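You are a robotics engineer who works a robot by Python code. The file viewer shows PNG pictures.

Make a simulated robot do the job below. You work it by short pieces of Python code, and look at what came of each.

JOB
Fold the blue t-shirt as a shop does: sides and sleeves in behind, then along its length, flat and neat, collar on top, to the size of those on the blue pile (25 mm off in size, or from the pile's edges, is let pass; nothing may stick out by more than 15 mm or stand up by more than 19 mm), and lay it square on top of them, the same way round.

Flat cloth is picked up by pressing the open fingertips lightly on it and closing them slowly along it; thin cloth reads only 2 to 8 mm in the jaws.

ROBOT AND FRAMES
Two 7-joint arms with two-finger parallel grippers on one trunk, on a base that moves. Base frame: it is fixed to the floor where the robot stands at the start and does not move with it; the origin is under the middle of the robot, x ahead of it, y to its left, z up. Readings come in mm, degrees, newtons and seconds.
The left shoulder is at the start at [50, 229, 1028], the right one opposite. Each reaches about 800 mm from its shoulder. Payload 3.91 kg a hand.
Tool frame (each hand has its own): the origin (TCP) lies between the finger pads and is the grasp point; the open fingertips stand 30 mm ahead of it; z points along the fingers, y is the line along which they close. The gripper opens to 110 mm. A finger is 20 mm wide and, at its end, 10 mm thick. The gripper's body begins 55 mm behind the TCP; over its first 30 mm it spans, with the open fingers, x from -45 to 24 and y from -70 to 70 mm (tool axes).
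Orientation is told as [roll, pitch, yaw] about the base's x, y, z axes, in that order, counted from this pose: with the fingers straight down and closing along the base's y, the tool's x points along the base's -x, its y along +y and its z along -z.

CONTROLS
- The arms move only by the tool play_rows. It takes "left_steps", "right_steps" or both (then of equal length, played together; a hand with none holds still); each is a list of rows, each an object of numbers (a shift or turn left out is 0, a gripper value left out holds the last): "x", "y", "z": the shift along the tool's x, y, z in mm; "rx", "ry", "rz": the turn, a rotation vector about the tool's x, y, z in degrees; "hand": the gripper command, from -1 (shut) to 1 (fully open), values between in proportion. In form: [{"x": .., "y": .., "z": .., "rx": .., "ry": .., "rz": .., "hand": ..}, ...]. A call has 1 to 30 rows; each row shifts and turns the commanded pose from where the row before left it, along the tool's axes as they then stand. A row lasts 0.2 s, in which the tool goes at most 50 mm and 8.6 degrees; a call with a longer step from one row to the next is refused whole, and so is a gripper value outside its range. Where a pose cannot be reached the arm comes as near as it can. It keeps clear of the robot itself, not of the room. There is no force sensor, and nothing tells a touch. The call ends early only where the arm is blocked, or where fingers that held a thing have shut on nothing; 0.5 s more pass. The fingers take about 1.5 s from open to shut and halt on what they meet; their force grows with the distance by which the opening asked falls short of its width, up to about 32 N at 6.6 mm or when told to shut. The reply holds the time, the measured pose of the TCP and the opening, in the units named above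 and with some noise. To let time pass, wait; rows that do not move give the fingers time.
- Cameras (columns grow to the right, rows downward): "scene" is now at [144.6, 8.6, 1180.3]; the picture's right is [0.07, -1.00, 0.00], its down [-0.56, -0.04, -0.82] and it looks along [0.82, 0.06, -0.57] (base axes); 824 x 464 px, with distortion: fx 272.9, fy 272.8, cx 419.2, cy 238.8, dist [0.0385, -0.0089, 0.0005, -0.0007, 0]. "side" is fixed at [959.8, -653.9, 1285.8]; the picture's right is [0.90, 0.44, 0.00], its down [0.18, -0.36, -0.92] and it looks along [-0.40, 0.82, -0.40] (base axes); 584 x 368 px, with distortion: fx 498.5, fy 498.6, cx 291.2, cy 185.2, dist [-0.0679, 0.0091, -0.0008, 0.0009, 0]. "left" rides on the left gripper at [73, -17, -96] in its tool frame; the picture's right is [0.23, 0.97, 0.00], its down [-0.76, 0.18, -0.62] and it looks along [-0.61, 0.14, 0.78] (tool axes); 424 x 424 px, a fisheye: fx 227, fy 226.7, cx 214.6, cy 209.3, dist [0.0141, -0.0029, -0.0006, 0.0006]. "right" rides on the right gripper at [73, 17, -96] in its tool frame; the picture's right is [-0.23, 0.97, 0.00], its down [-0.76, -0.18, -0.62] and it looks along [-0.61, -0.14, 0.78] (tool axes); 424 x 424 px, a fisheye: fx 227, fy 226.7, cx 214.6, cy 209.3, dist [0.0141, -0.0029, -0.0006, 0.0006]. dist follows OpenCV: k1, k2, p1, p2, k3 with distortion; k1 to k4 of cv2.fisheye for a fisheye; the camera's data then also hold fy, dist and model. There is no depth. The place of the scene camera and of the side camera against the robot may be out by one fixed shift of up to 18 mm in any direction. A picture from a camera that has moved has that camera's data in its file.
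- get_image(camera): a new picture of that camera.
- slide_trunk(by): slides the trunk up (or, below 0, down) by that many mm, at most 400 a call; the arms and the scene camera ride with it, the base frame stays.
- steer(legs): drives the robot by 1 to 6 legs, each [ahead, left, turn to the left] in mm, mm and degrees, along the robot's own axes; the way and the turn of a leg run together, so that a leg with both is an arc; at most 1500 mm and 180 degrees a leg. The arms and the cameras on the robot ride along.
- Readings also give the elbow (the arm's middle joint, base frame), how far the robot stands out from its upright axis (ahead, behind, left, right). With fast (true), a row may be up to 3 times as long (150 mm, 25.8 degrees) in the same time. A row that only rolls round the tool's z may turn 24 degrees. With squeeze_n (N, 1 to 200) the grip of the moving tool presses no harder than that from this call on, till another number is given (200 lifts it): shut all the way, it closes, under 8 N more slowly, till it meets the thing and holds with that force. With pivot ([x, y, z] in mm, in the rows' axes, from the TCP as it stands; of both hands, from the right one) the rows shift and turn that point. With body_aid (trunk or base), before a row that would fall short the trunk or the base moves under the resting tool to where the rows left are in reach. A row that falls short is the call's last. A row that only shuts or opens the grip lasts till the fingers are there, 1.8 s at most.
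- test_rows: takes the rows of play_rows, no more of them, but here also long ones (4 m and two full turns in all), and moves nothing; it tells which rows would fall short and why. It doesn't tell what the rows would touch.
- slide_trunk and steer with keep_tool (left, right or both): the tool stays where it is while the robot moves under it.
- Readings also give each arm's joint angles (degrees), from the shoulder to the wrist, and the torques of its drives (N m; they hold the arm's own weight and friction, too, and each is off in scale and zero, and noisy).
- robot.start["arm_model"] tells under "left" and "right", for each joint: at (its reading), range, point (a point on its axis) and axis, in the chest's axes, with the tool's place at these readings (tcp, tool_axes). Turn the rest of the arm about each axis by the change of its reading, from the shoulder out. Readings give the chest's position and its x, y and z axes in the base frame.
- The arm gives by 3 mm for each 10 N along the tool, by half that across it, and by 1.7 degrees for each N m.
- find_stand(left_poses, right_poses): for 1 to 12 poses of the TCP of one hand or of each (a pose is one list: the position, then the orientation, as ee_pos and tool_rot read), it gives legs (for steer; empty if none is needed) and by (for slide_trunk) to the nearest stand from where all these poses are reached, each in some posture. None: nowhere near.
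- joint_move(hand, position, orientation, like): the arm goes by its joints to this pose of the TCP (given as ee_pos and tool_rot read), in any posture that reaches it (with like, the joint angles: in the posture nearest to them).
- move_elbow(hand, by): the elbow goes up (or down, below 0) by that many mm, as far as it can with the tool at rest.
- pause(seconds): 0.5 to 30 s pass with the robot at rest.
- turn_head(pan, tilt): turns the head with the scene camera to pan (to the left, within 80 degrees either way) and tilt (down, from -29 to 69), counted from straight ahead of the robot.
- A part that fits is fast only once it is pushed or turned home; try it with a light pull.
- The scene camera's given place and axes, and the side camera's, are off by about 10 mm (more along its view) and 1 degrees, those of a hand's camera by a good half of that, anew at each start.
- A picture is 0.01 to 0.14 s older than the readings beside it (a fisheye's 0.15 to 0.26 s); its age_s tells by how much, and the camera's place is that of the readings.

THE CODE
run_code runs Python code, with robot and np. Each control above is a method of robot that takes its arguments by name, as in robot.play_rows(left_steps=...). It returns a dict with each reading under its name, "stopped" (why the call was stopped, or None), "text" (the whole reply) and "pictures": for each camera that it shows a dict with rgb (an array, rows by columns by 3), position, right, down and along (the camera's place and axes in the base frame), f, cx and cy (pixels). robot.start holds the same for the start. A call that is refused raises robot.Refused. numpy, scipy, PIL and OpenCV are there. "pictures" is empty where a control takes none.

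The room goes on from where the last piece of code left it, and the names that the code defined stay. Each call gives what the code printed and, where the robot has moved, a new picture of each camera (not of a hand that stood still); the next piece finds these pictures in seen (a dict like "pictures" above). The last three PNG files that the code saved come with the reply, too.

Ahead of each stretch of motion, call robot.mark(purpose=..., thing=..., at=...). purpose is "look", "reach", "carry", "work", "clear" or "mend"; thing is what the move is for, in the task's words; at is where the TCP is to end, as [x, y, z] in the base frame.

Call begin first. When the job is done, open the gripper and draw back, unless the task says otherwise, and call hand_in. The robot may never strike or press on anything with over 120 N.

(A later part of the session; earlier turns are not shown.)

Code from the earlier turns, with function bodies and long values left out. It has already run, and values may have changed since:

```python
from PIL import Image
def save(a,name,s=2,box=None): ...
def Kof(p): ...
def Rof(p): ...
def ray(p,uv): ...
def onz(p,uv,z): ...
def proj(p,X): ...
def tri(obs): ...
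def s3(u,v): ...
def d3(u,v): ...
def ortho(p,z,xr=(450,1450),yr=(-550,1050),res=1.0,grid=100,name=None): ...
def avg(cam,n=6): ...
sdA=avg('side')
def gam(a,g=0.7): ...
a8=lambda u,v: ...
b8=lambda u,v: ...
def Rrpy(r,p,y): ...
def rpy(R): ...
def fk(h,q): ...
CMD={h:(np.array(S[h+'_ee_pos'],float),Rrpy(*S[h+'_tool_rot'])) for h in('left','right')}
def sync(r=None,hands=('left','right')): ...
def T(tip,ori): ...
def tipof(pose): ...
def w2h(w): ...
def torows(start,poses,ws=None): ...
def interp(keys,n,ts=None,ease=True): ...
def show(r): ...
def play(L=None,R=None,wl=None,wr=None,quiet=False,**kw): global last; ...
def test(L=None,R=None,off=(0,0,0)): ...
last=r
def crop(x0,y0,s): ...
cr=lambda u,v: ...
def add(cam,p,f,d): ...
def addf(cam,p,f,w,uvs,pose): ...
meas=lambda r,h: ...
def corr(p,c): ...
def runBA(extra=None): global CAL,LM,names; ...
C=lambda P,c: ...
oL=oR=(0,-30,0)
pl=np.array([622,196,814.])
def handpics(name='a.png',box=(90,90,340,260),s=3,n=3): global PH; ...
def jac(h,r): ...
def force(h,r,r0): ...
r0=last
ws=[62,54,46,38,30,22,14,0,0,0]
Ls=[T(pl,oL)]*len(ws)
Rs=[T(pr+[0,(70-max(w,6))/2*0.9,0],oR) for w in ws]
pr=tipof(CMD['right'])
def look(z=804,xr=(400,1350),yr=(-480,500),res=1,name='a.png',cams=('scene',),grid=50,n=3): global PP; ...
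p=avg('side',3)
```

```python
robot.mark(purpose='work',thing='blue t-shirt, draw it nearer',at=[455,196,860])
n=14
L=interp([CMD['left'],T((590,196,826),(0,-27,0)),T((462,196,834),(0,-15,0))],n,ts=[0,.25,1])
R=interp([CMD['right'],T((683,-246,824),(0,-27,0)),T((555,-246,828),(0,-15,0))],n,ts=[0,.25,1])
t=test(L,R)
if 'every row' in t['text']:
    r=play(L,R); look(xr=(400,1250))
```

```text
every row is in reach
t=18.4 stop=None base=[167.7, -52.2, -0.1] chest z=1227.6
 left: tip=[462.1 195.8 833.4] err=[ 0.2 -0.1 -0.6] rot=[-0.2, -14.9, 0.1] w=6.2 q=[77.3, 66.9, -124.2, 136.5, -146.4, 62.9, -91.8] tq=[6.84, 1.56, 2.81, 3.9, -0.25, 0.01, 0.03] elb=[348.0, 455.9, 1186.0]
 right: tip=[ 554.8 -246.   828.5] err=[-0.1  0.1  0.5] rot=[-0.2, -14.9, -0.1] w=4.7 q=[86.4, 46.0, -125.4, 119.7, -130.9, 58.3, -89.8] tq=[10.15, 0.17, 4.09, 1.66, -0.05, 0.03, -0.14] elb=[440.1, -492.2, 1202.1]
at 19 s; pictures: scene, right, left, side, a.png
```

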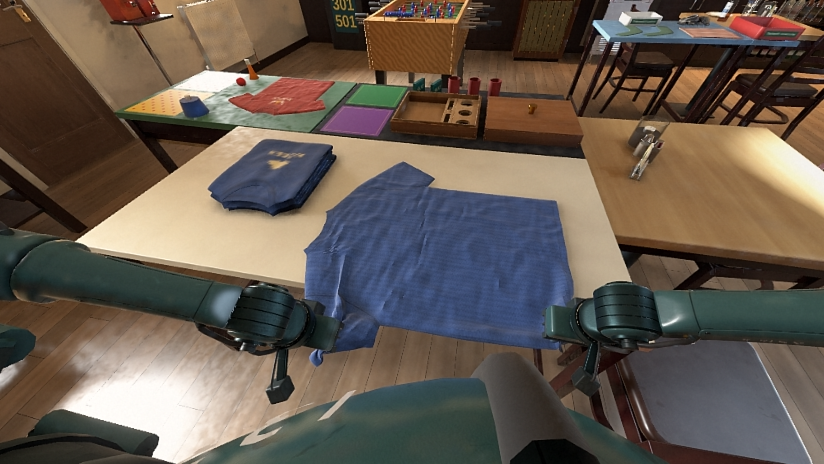

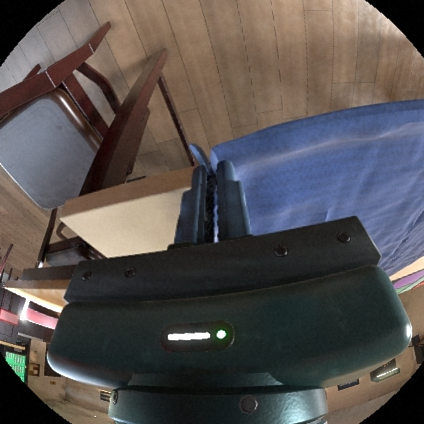

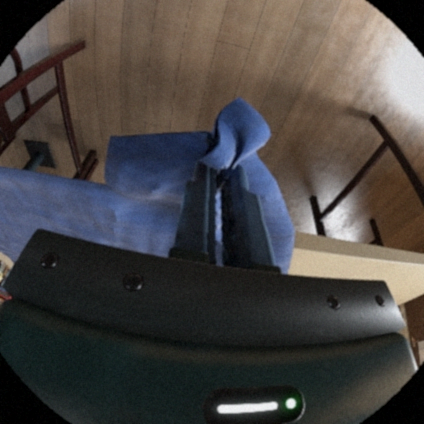

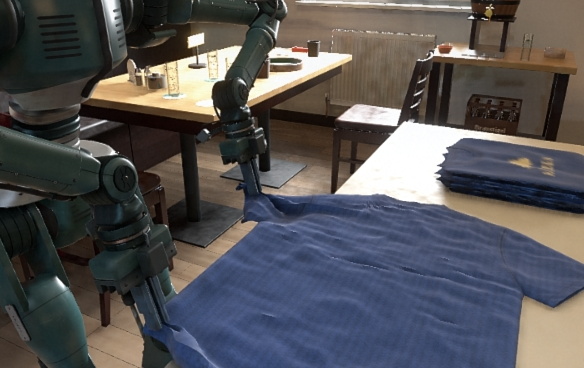

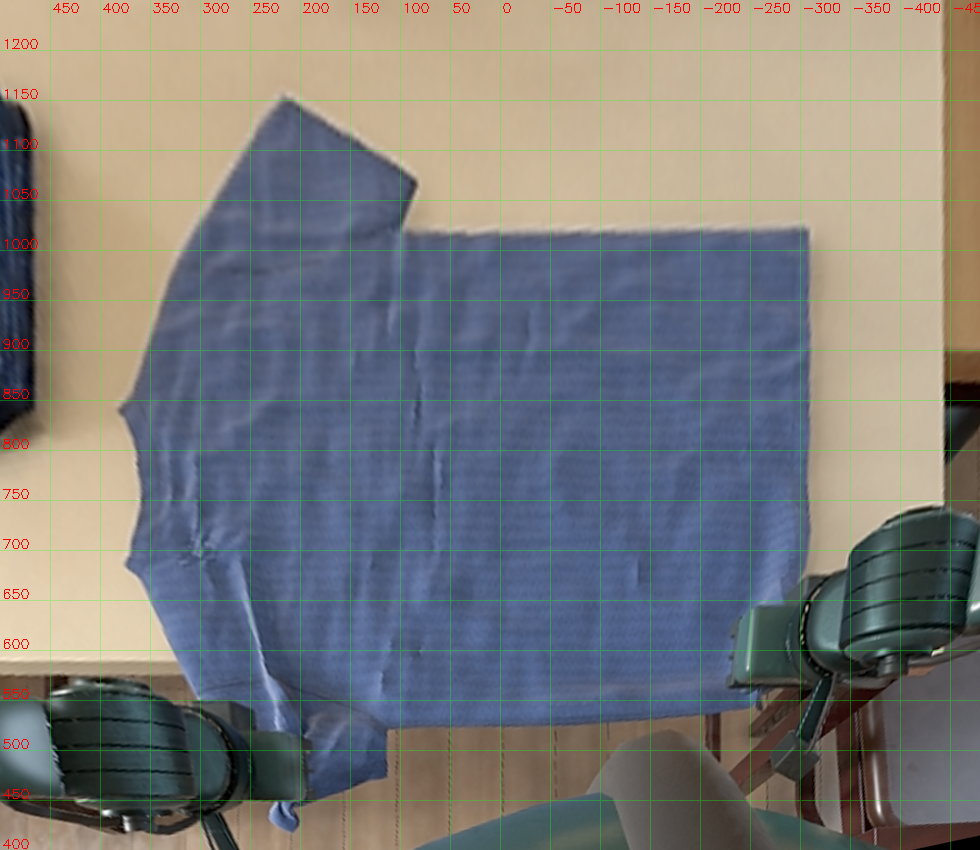

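```python
def arc(cx,y,rx0,rx1,h,ang,z0,z1):
    a=np.radians(ang); rr=rx0 if ang<90 else rx1
    zb=z0+(z1-z0)*ang/180
    return np.array([cx-rr*np.cos(a),y,zb+(h-zb)*np.sin(a)])
angs=np.linspace(0,115,14)[1:]
L=[T(arc(636,196,174,161,955,a,834,822),(0,-15+a/115*25,0)) for a in angs]
R=[T(arc(636,-246,81,75,877,a,828,820),(0,-15+a/115*25,0)) for a in angs]
test(L,R)
for pit in (30,40,50):
  L2=[L[-1],T((797,196,826),(0,pit,0))];R2=[R[-1],T((711,-246,824),(0,pit,0))]
  print(pit); test(L2,R2,(200,0,0))
```

```text
every row is in reach
30
every row is in reach
40
every row is in reach
50
every row is in reach
at 19 s; pictures: scene, side
```

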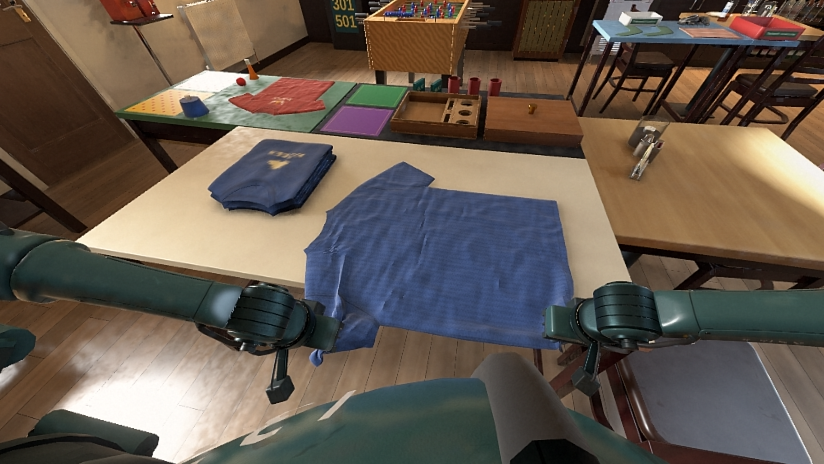

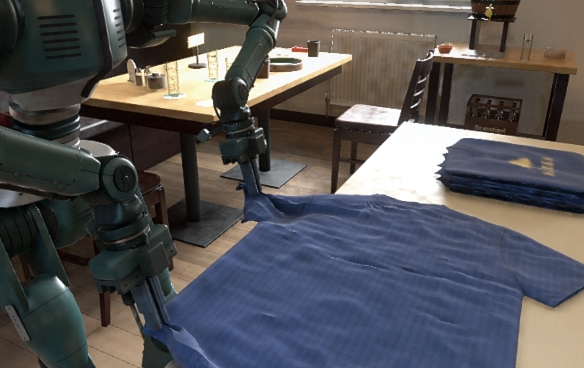

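```python
robot.mark(purpose='work',thing='blue t-shirt, fold near side and sleeve in',at=[815,196,847])
r=play(L,R); look(xr=(500,1250))
```

```text
t=21.9 stop=None base=[167.6, -52.2, -0.1] chest z=1229.8
 left: tip=[702.9 195.  941.9] err=[-1.2 -1.  -1.1] rot=[0.1, 10.0, 0.1] w=6.2 q=[89.9, 34.1, -104.2, 67.0, -79.1, 85.4, -148.3] tq=[17.08, 0.84, 4.08, 0.02, -0.08, 0.05, 0.09] elb=[484.0, 335.0, 1224.9]
 right: tip=[ 667.3 -245.7  872.5] err=[-0.5  0.4  0.6] rot=[-0.2, 9.8, 0.0] w=4.7 q=[88.3, 29.5, -114.5, 74.0, -77.3, 72.7, -139.1] tq=[15.2, 0.4, 4.79, 0.14, 0.09, 0.19, -0.05] elb=[492.9, -418.0, 1213.0]
at 22 s; pictures: scene, right, left, side, a.png
```

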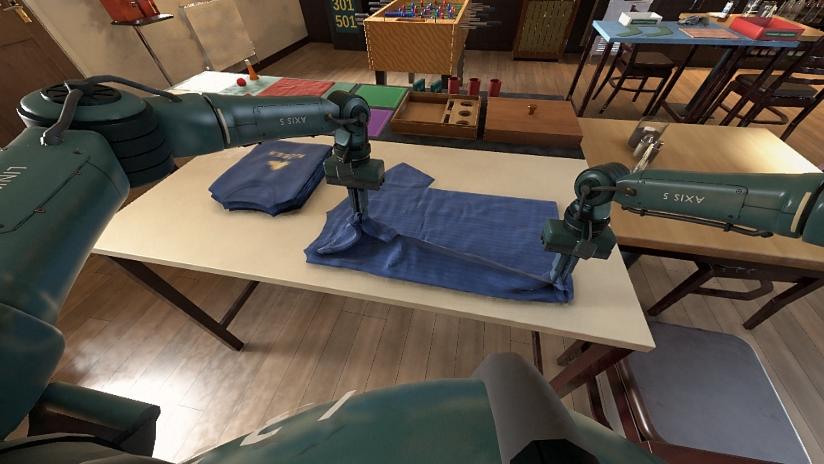

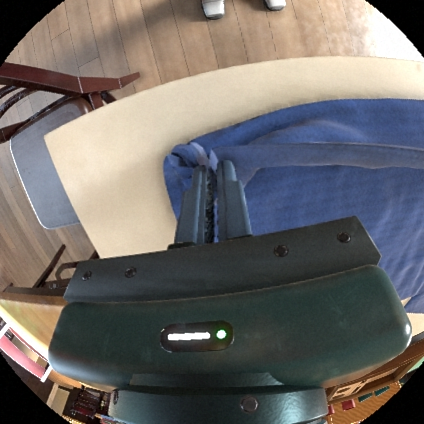

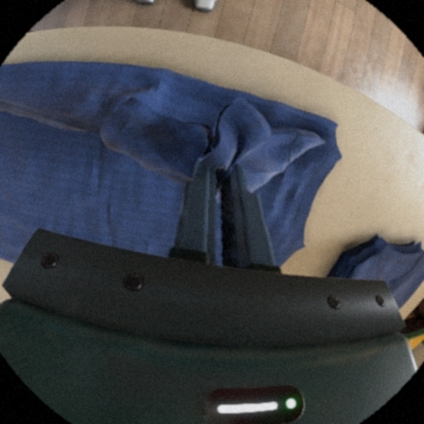

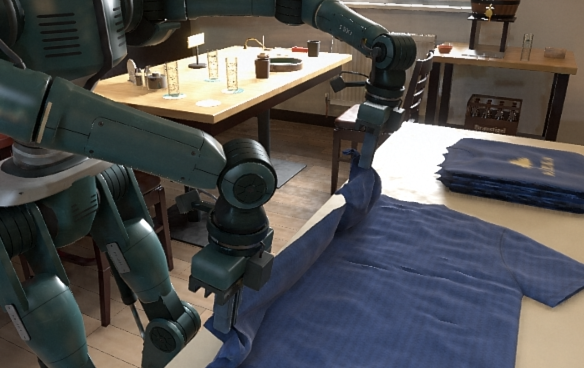

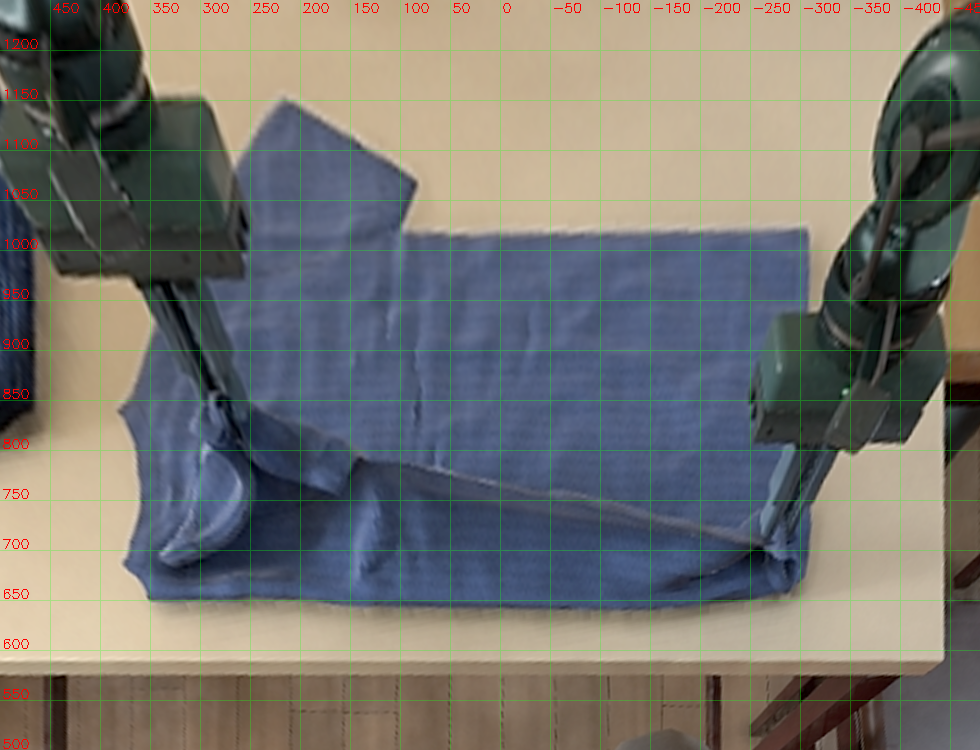

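```python
p=avg('side',4); save(gam(p['rgb'],.6),'a.png',4,(180,130,440,368))
p=avg('scene',4); save(gam(p['rgb'],.6),'b.png',5,(295,190,595,320))
PH={c:avg(c,4) for c in('left','right')}
save(gam(np.vstack([PH['left']['rgb'][40:260],PH['right']['rgb'][70:260]]),.6),'c.png',3)
```

```text
at 22 s; pictures: a.png, b.png, c.png
```

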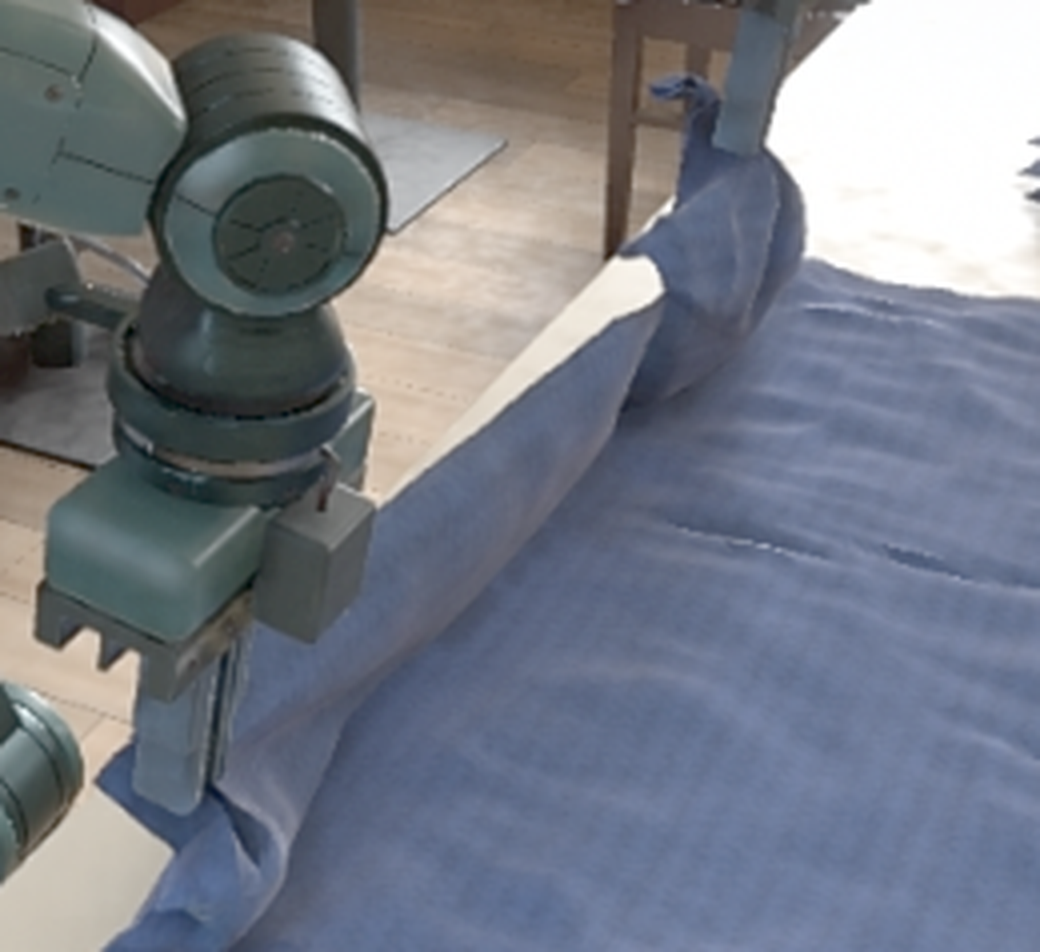

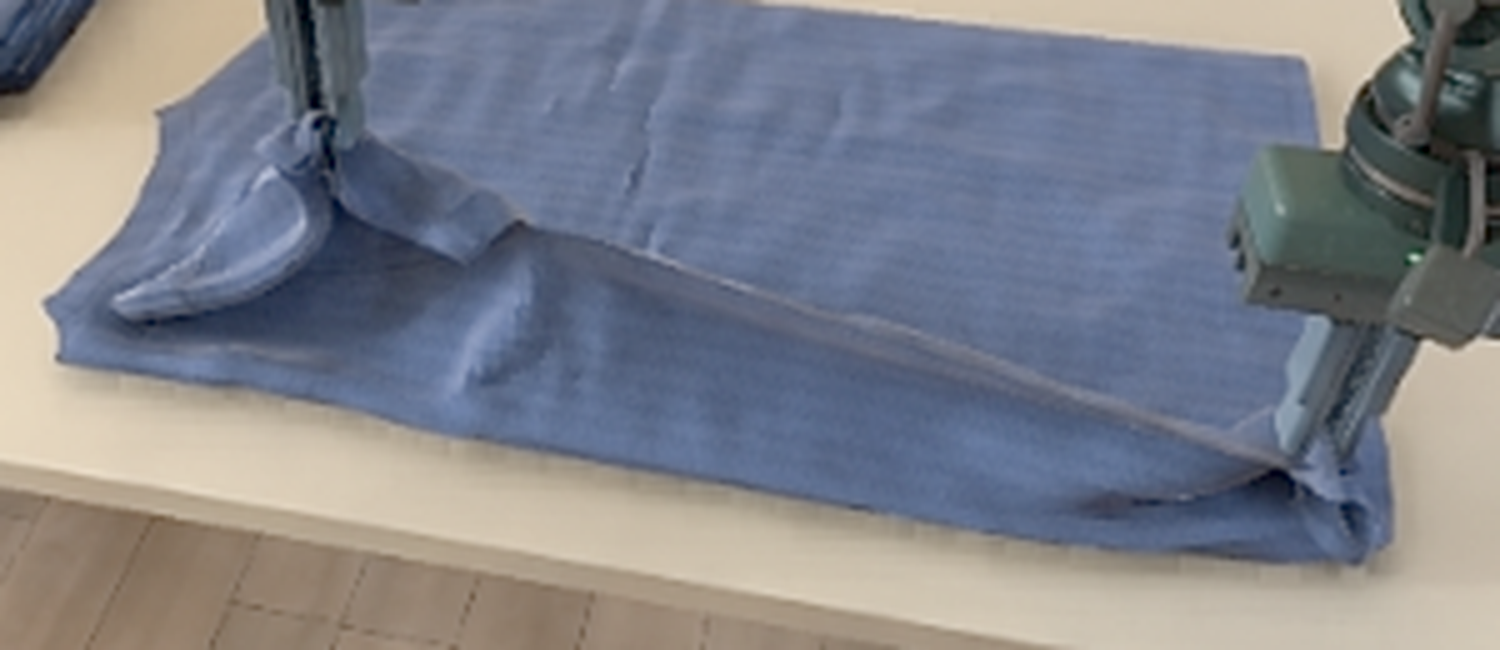

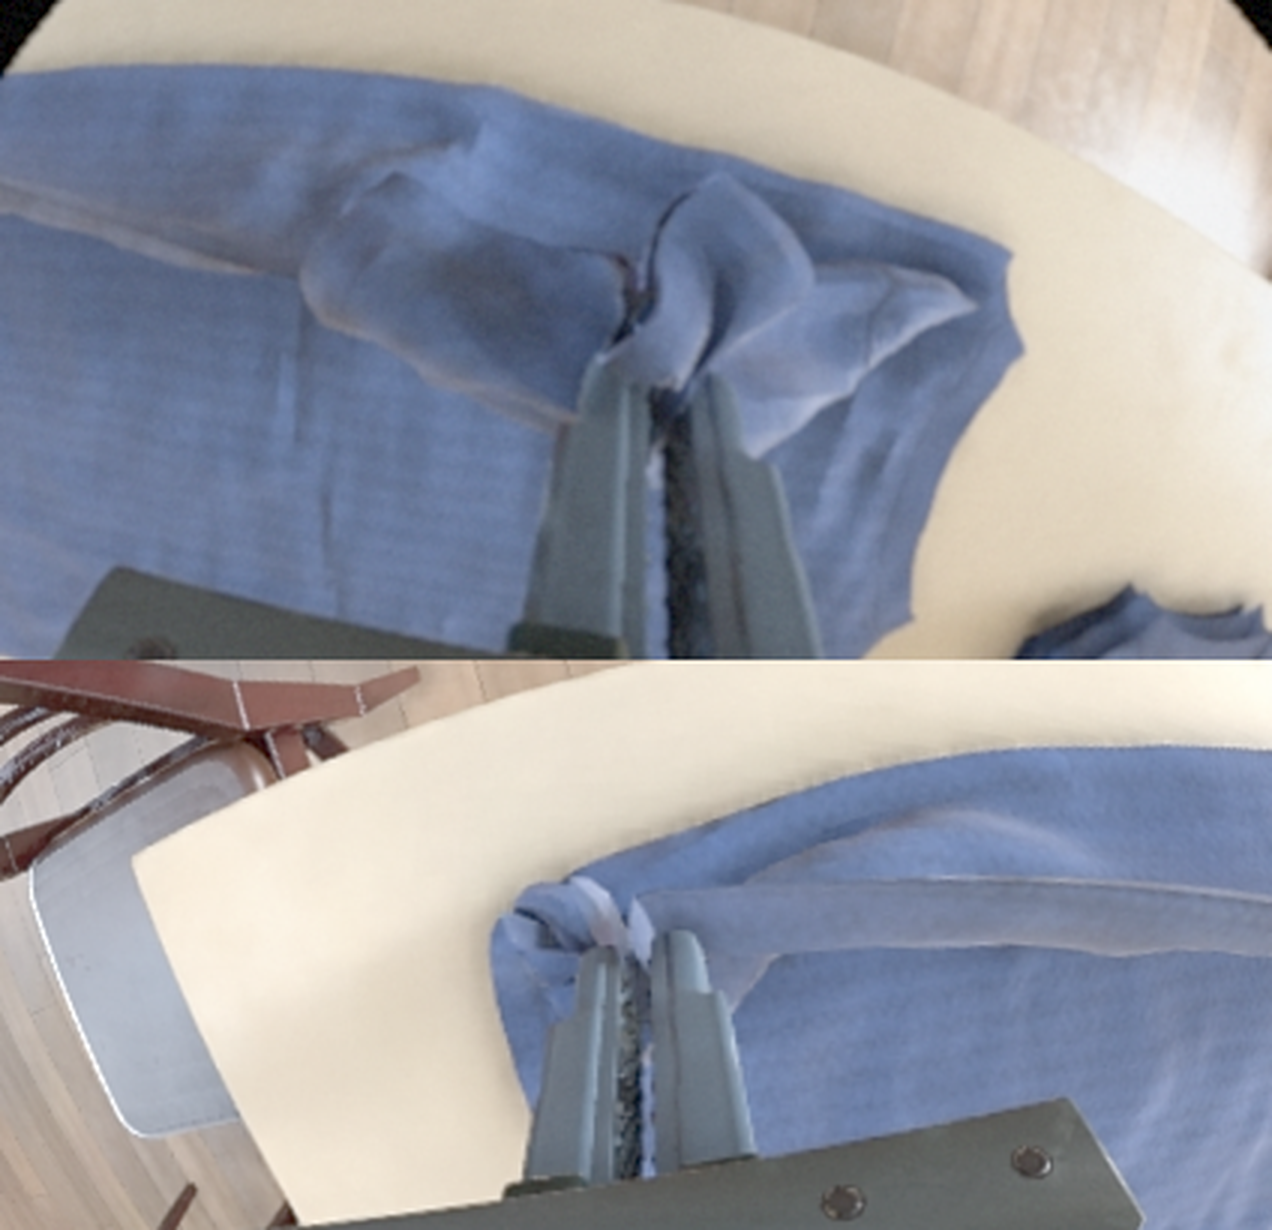

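```python
def ony(p,uv,y):
    d=ray(p,uv); o=np.array(p['position'],float); return (o+d*((y-o[1])/d[:,1:2])).round()
cs=corr(sdA,CAL['side'])
print('left leg',ony(cs,[(122,165),(135,205),(152,238),(170,285),(200,322)],-52+130)-[168,0,0])
print('chest',ony(cs,[(183,20),(175,38),(115,70),(85,110),(110,150)],-52)-[168,0,0])
for dx,dz in((240,0),(260,0),(260,55),(260,-80)):
  for pit in (55,65,75):
    L2=[T((704,196,943),(0,10,0)),T((770,196,895),(0,pit*.7,0)),T((797,196,835),(0,pit,0))];R2=[T((668,-246,872),(0,10,0)),T((700,-246,855),(0,pit*.7,0)),T((711,-246,835),(0,pit,0))]
    print(dx,dz,pit,end=' '); test(L2,R2,(dx,0,dz))
```

```text
left leg [[ 27.  78. 892.]
 [ 49.  78. 800.]
 [ 88.  78. 725.]
 [125.  78. 608.]
 [203.  78. 529.]]
chest [[ 326.  -52. 1219.]
 [ 308.  -52. 1192.]
 [ 177.  -52. 1134.]
 [  90.  -52. 1055.]
 [ 139.  -52.  987.]]
240 0 55 every row is in reach
240 0 65 left hand would fall short: row 3 (row 3: joint 6, 7 at its end (1 is at the shoulder); short by 9.0 mm and 2.0 degrees; the last pose is in reach with the trunk moved by -150.0 mm; with body_aid the robot looks for a place from which the rows are in reach)
240 0 75 left hand would fall short: row 3 (row 3: joint 3, 6, 7 at its end (1 is at the shoulder); short by 31.0 mm and 10.0 degrees; no clear posture reaches the last pose from here; it does with the base 100.0 mm ahead and 0.0 to the left; it does with the tool turned by [0.0, -30.0, 0.0] degrees about the base axes; with body_aid the robot looks for a place from which the rows are in reach)
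260 0 55 every row is in reach
260 0 65 every row is in reach
260 0 75 left hand would fall short: row 3 (row 3: joint 3, 6, 7 at its end (1 is at the shoulder); short by 21.0 mm and 6.0 degrees; no clear posture reaches the last pose from here; it does with the base 100.0 mm ahead and 0.0 to the left; it does with the tool turned by [5.0, -21.0, -20.0] degrees about the base axes; with body_aid the robot looks for a place from which the rows are in reach)
260 55 55 every row is in reach
260 55 65 left hand would fall short: row 3 (row 3: joint 6, 7 at its end (1 is at the shoulder); short by 14.0 mm and 3.0 degrees; the last pose is in reach with the trunk moved by -150.0 mm; with body_aid the robot looks for a place from which the rows are in reach)
260 55 75 left hand would fall short: row 3 (row 3: joint 6, 7 at its end (1 is at the shoulder); short by 34.0 mm and 10.0 degrees; no clear posture reaches the last pose from here; it does with the base 100.0 mm ahead and 0.0 to the left and the trunk moved by -150.0; with body_aid the robot looks for a place from which the rows are in reach)
260 -80 55 every row is in reach
260 -80 65 every row is in reach
260 -80 75 left hand would fall short: row 3 (row 3: joint 3, 6 at its end (1 is at the shoulder); short by 16.0 mm and 5.0 degrees; no clear posture reaches the last pose from here; it does with the base 100.0 mm ahead and 0.0 to the left; it does with the tool turned by [3.0, -11.0, -10.0] degrees about the base axes; with body_aid the robot looks for a place from which the rows are in reach)
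at 22 s; pictures: scene, side
```

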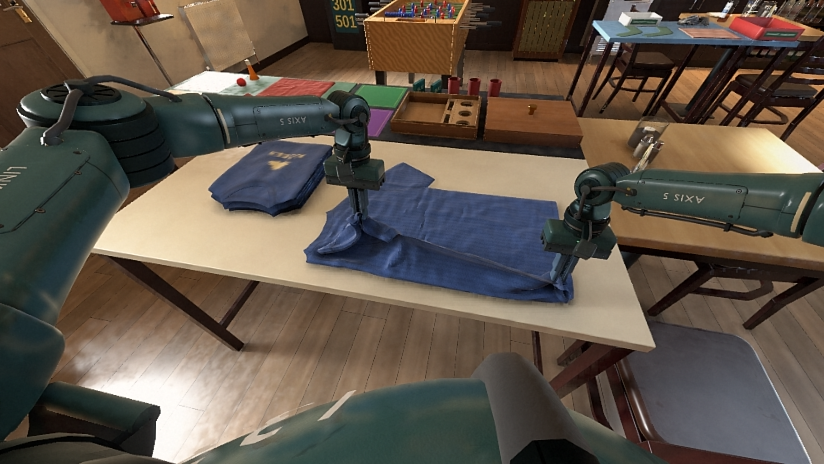

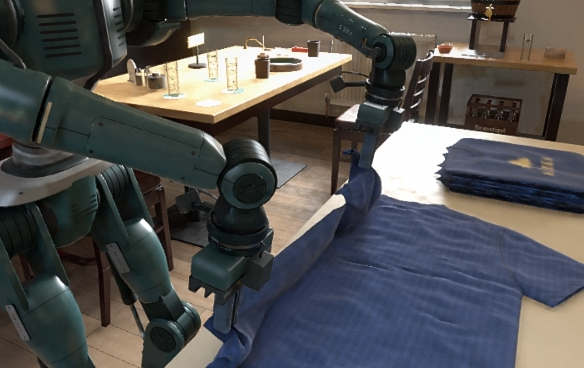

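```python
r=robot.steer(legs=[[262,0,0]],keep_tool='both'); last=r; show(r); sync()
```

```text
t=28.5 stop=None base=[434.5, -48.4, 0.3] chest z=1228.2
 left: tip=[710.2 197.7 941.7] err=[ 6.3  1.8 -1.3] rot=[-0.1, 10.3, 0.4] w=6.2 q=[94.9, 67.8, -111.7, 134.1, -91.2, 80.5, -114.5] tq=[8.15, -0.47, 3.76, 1.29, 0.24, 0.08, 0.03] elb=[617.9, 459.0, 1231.9]
 right: tip=[ 676.6 -243.3  872.3] err=[8.8 2.7 0.4] rot=[0.0, 9.8, 0.5] w=4.7 q=[93.1, 50.9, -127.9, 135.2, -104.7, 64.9, -95.3] tq=[8.08, 0.01, 3.13, 2.19, 0.21, -0.02, -0.15] elb=[695.0, -510.1, 1226.9]
at 28 s; pictures: scene, right, left, side
```

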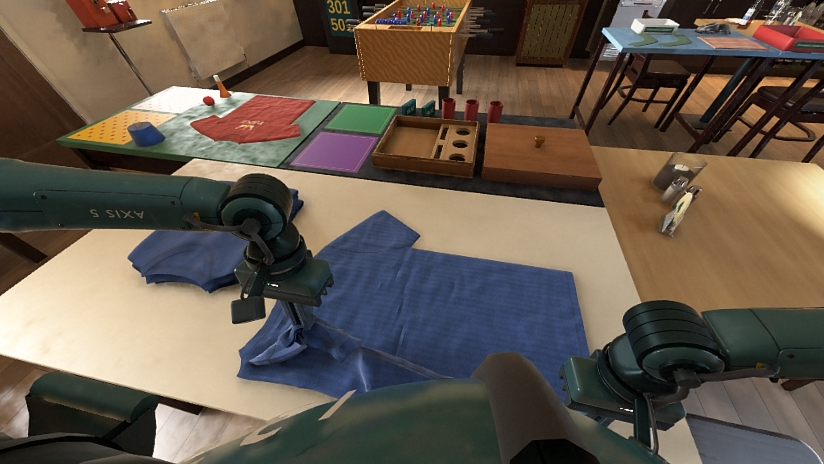

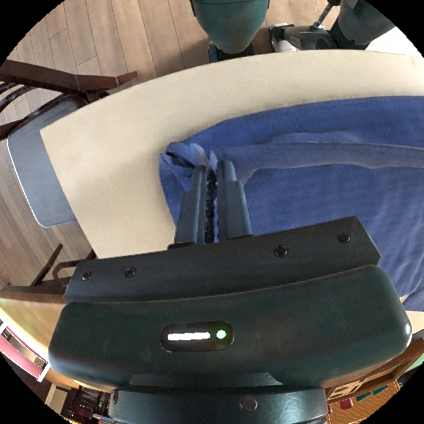

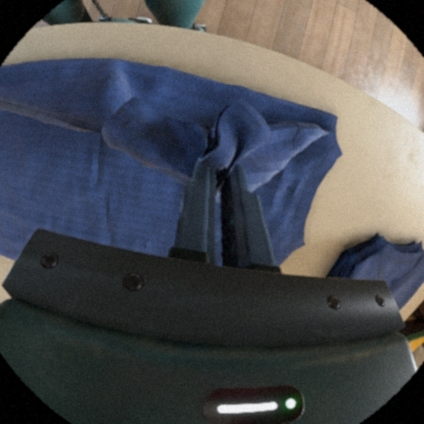

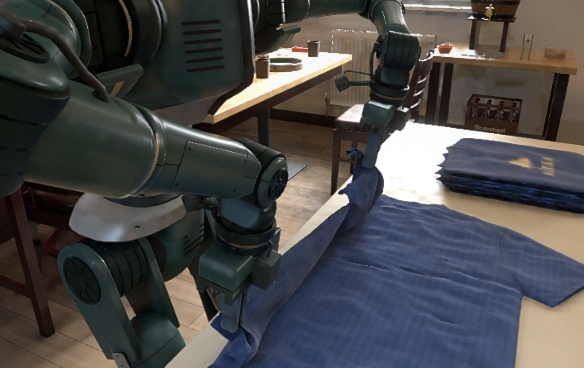

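```python
n=13
L=interp([CMD['left'],T((752,196,905),(0,42,0)),T((782,196,848),(0,65,0))],n)
R=interp([CMD['right'],T((688,-246,863),(0,42,0)),T((696,-246,843),(0,65,0))],n)
t=test(L,R)
def closeup(n=3,sb=(180,130,584,368),hb=(0,30,424,260)):
    global PH,PS
    PS=avg('side',n); save(gam(PS['rgb'],.6),'b.png',3,sb)
    PH={c:avg(c,n) for c in('left','right')}
    save(gam(np.vstack([PH[c]['rgb'][hb[1]:hb[3],hb[0]:hb[2]] for c in('left','right')]),.6),'c.png',2.5)
if 'every row' in t['text']:
    r=play(L,R); look(xr=(550,1200),yr=(-400,450),cams=('scene',)); closeup()
```

```text
every row is in reach
t=31.7 stop=None base=[434.6, -48.4, 0.3] chest z=1227.7
 left: tip=[781.9 196.5 848.8] err=[-0.2  0.5  0.9] rot=[-0.1, 64.7, -0.2] w=6.2 q=[69.3, 23.7, -113.1, 48.4, -57.7, 113.9, -156.9] tq=[15.01, 0.99, 2.8, -0.45, 0.36, 0.82, 0.02] elb=[753.9, 287.1, 1117.0]
 right: tip=[ 696.2 -245.9  843.3] err=[0.2 0.1 0.2] rot=[-0.3, 65.1, -0.3] w=4.7 q=[72.0, 29.9, -119.5, 76.5, -51.0, 97.5, -141.3] tq=[12.75, 0.63, 3.59, 1.5, 0.44, 0.64, -0.05] elb=[747.9, -418.1, 1132.9]
at 32 s; pictures: scene, right, left, side, a.png, b.png, c.png
```

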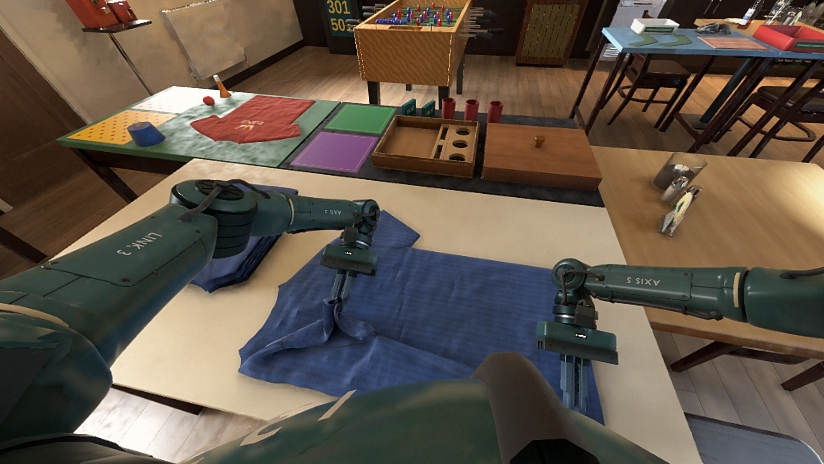

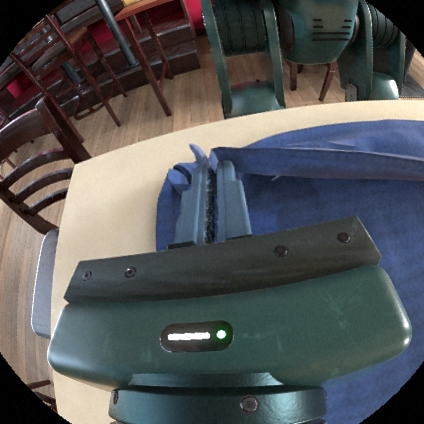

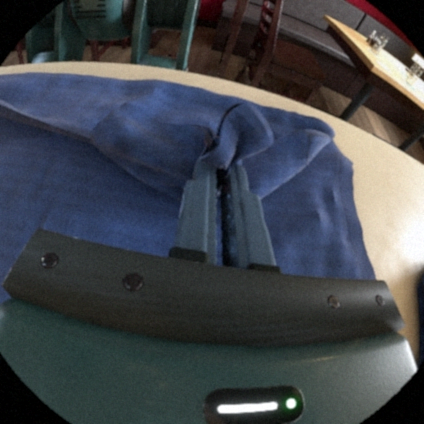

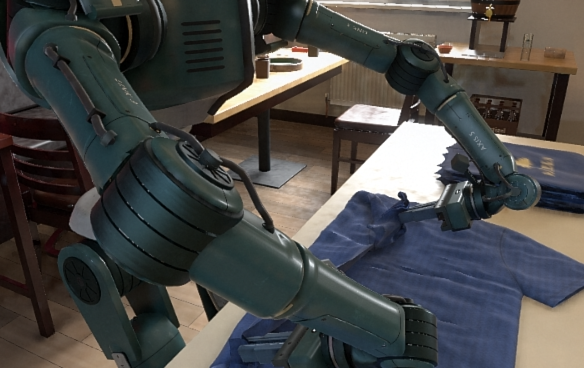

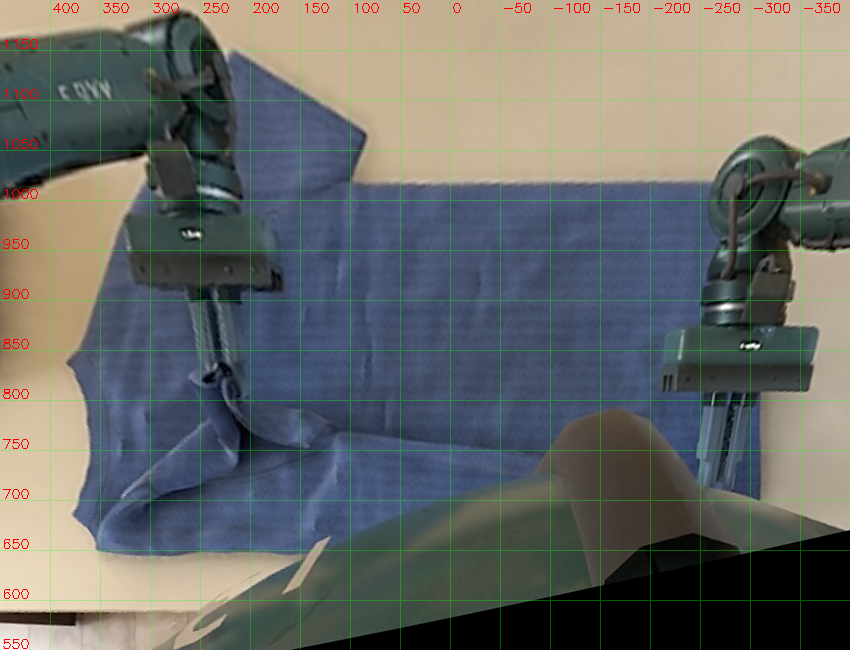

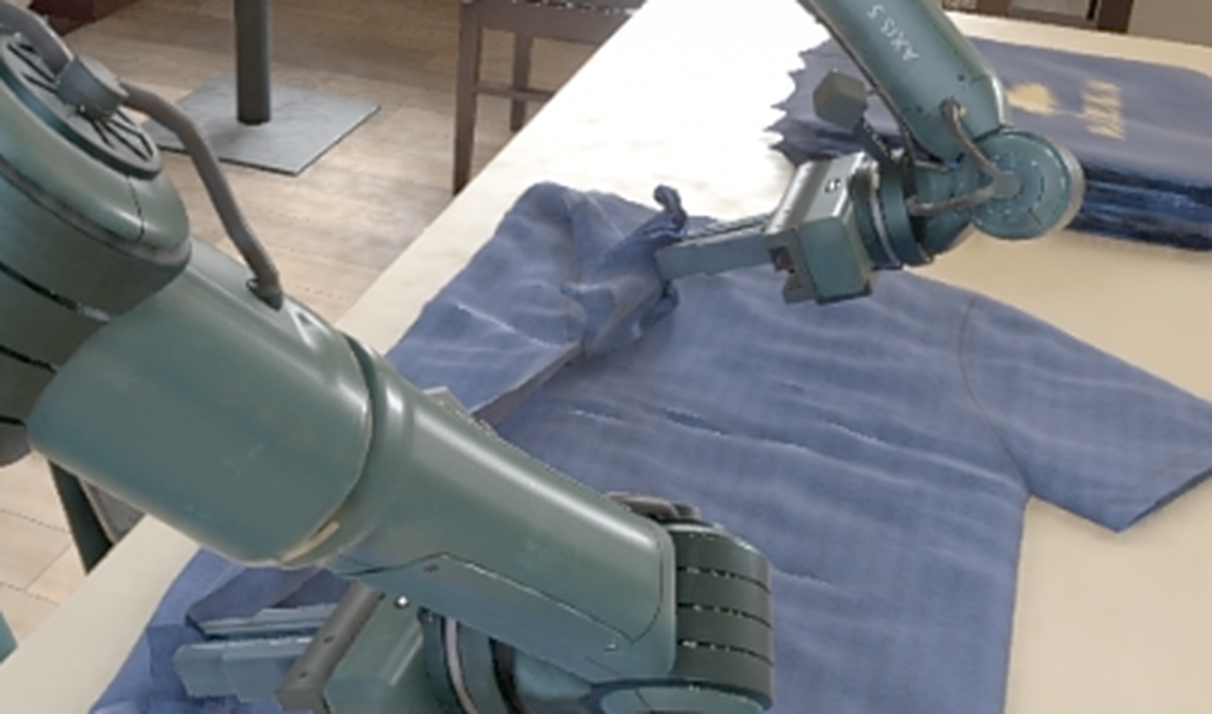

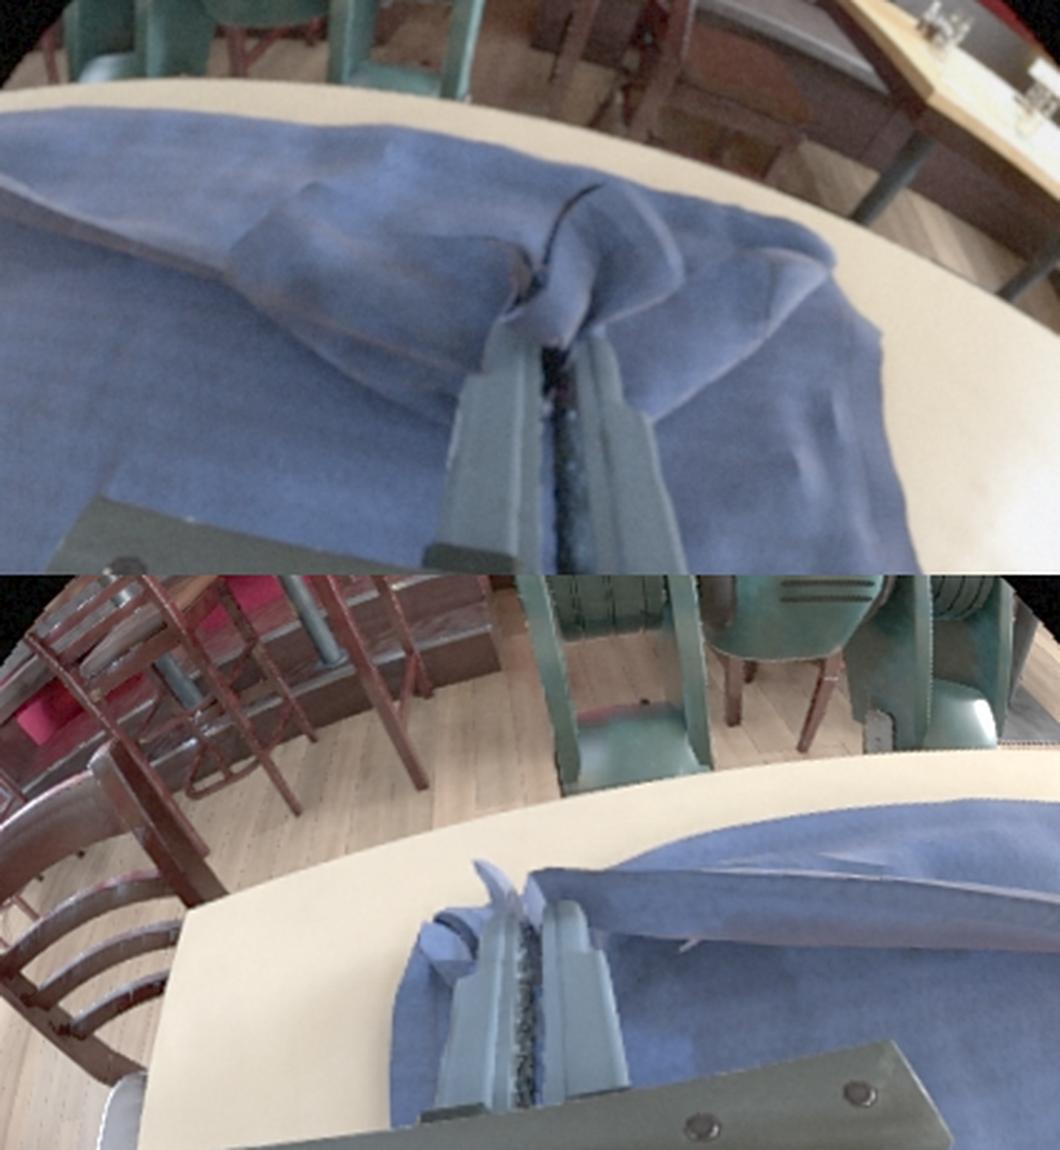

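```python
for pit in (65,62,59,56):
    L=interp([CMD['left'],T((808,196,836),(0,pit,0))],4)
    R=interp([CMD['right'],T((708,-246,833),(0,68,0))],4)
    t=test(L,R)
    if 'every row' in t['text']: break
print(pit)
r=play(L,R); look(xr=(550,1200),yr=(-400,450),cams=('scene',)); closeup()
```

```text
every row is in reach
65
t=33.2 stop=None base=[434.6, -48.4, 0.3] chest z=1229.4
 left: tip=[808.  196.6 836.8] err=[-0.1  0.6  0.9] rot=[-0.3, 64.8, -0.3] w=6.2 q=[69.6, 11.3, -134.1, 27.4, -42.5, 115.2, -170.8] tq=[15.75, 0.41, 1.71, -2.32, -0.12, 0.67, 0.09] elb=[766.9, 225.9, 1109.0]
 right: tip=[ 708.5 -245.7  833.7] err=[0.5 0.3 0.8] rot=[-0.3, 67.9, -0.4] w=4.7 q=[69.3, 26.0, -119.4, 67.4, -49.8, 101.6, -145.2] tq=[12.29, 0.3, 2.95, 0.91, 0.37, 0.69, -0.1] elb=[751.1, -399.0, 1118.9]
at 34 s; pictures: scene, right, left, side, a.png, b.png, c.png
```

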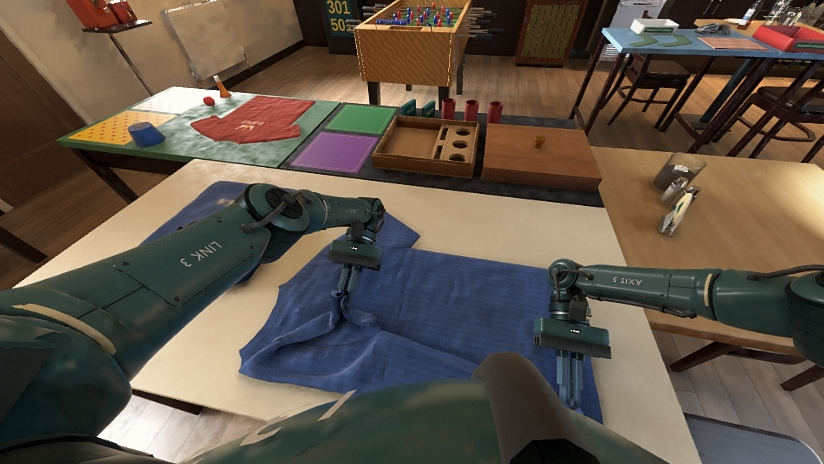

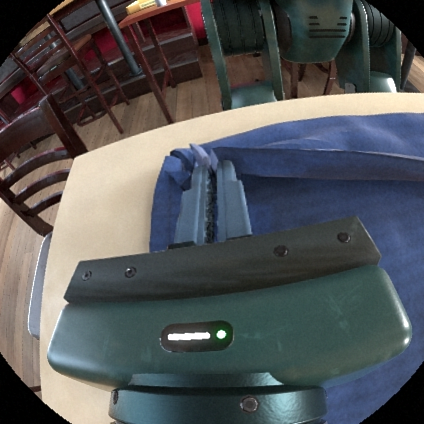

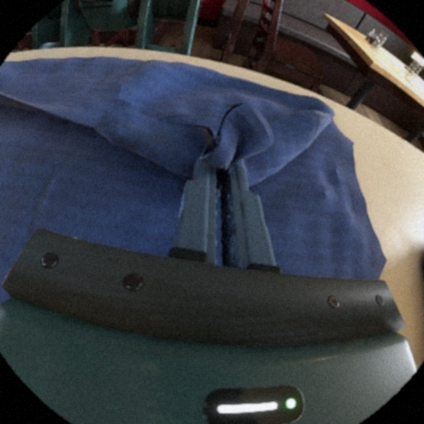

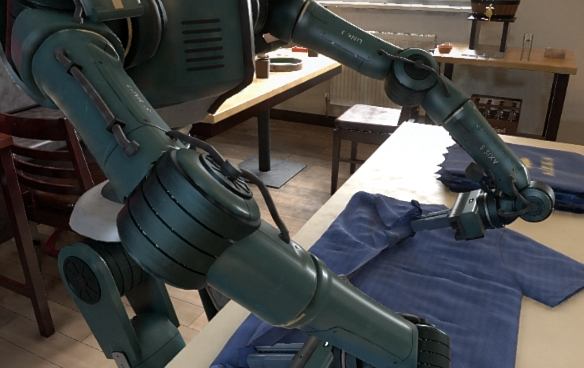

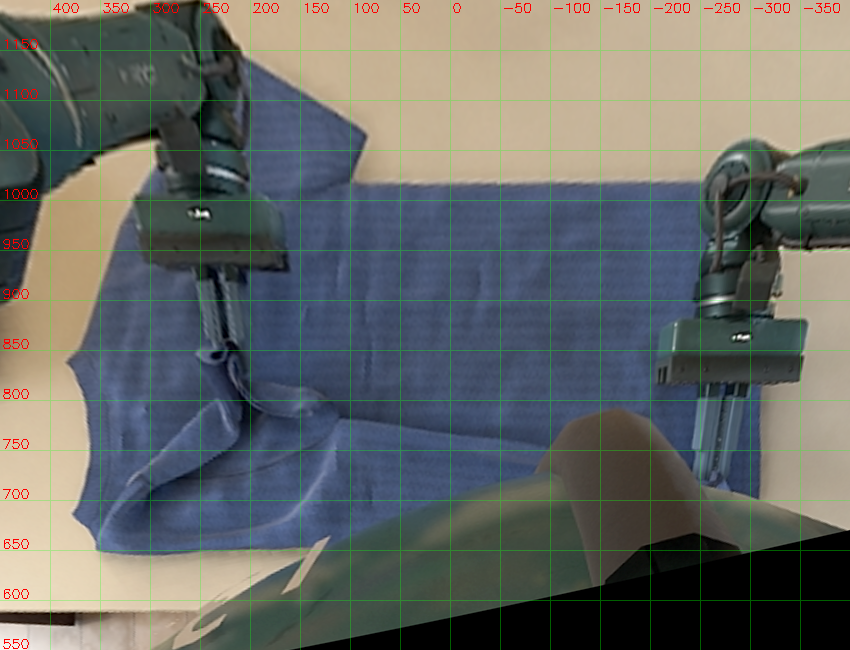

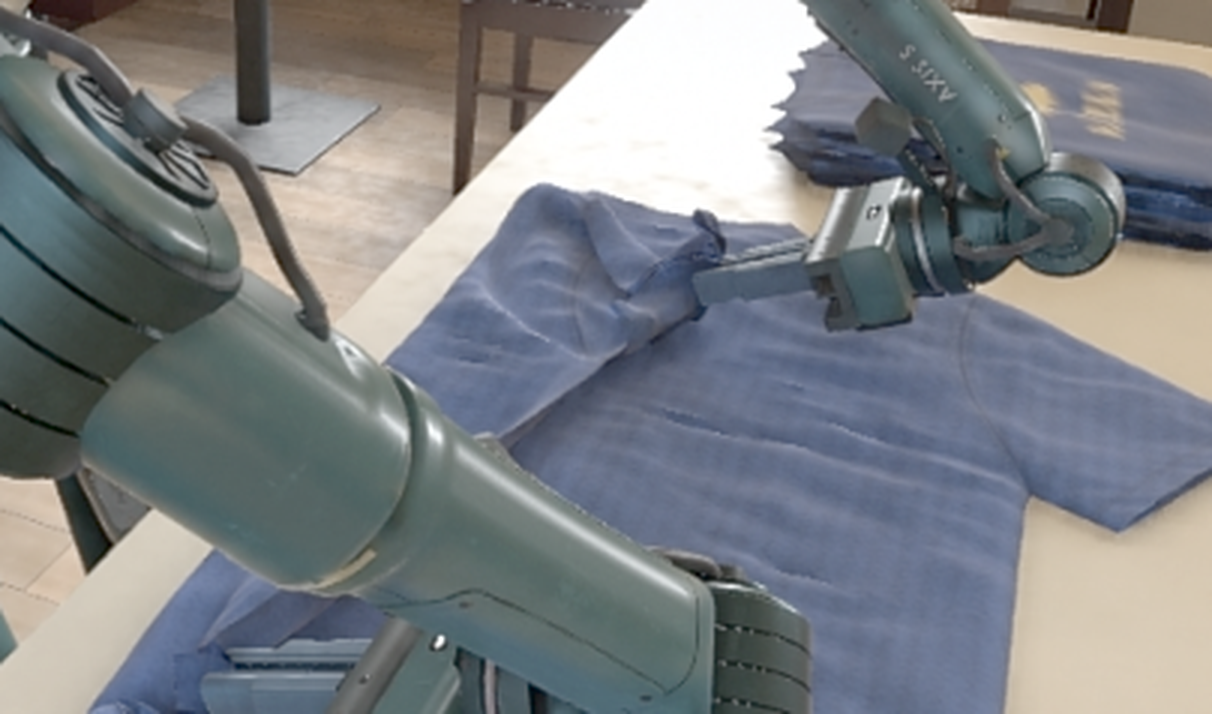

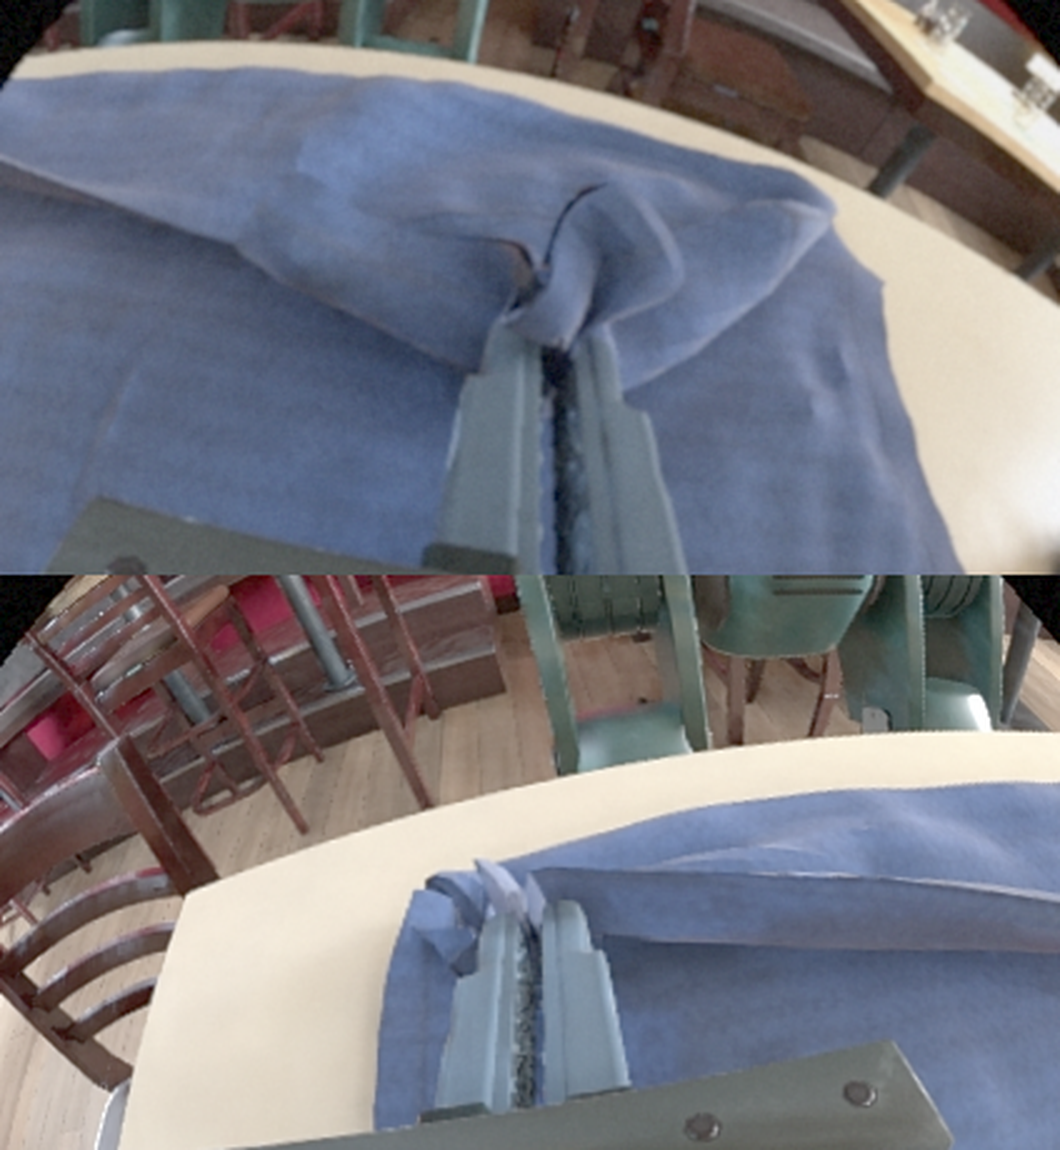

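```python
robot.mark(purpose='clear',thing='blue t-shirt, near side',at=[900,196,930])
ws=[16,28,40,52,64]
L=[CMD['left']]*5
R=[T((708,-246-(w-5)/2*.8,833),(0,68,0)) for w in ws]
L+=interp([L[-1],T((850,196,850),(0,48,0)),T((885,196,900),(0,25,0))],8)
R+=interp([R[-1],T((755,-270,845),(0,52,0)),T((810,-270,900),(0,25,0))],8)
ws+=[70]*8
t=test(L,R)
if 'every row' in t['text']:
    r=play(L,R,ws,ws); look(xr=(550,1200),yr=(-400,450),cams=('scene',)); closeup()
```

```text
every row is in reach
t=36.7 stop=None base=[434.6, -48.4, 0.3] chest z=1227.5
 left: tip=[884.9 195.8 900.2] err=[-0.2 -0.3  0.2] rot=[0.2, 24.8, -0.2] w=69.8 q=[93.4, 34.3, -121.0, 74.7, -64.3, 83.6, -147.8] tq=[15.8, 0.15, 3.91, -0.83, 0.39, 0.38, 0.04] elb=[749.9, 340.0, 1232.9]
 right: tip=[ 810.4 -270.2  900.8] err=[ 0.3 -0.2  0.8] rot=[0.1, 24.9, 0.2] w=70.4 q=[92.2, 43.0, -116.5, 96.6, -71.2, 80.9, -132.5] tq=[12.74, -0.15, 5.0, 0.78, 0.41, 0.35, -0.11] elb=[726.2, -477.1, 1227.8]
at 37 s; pictures: scene, right, left, side, a.png, b.png, c.png
```

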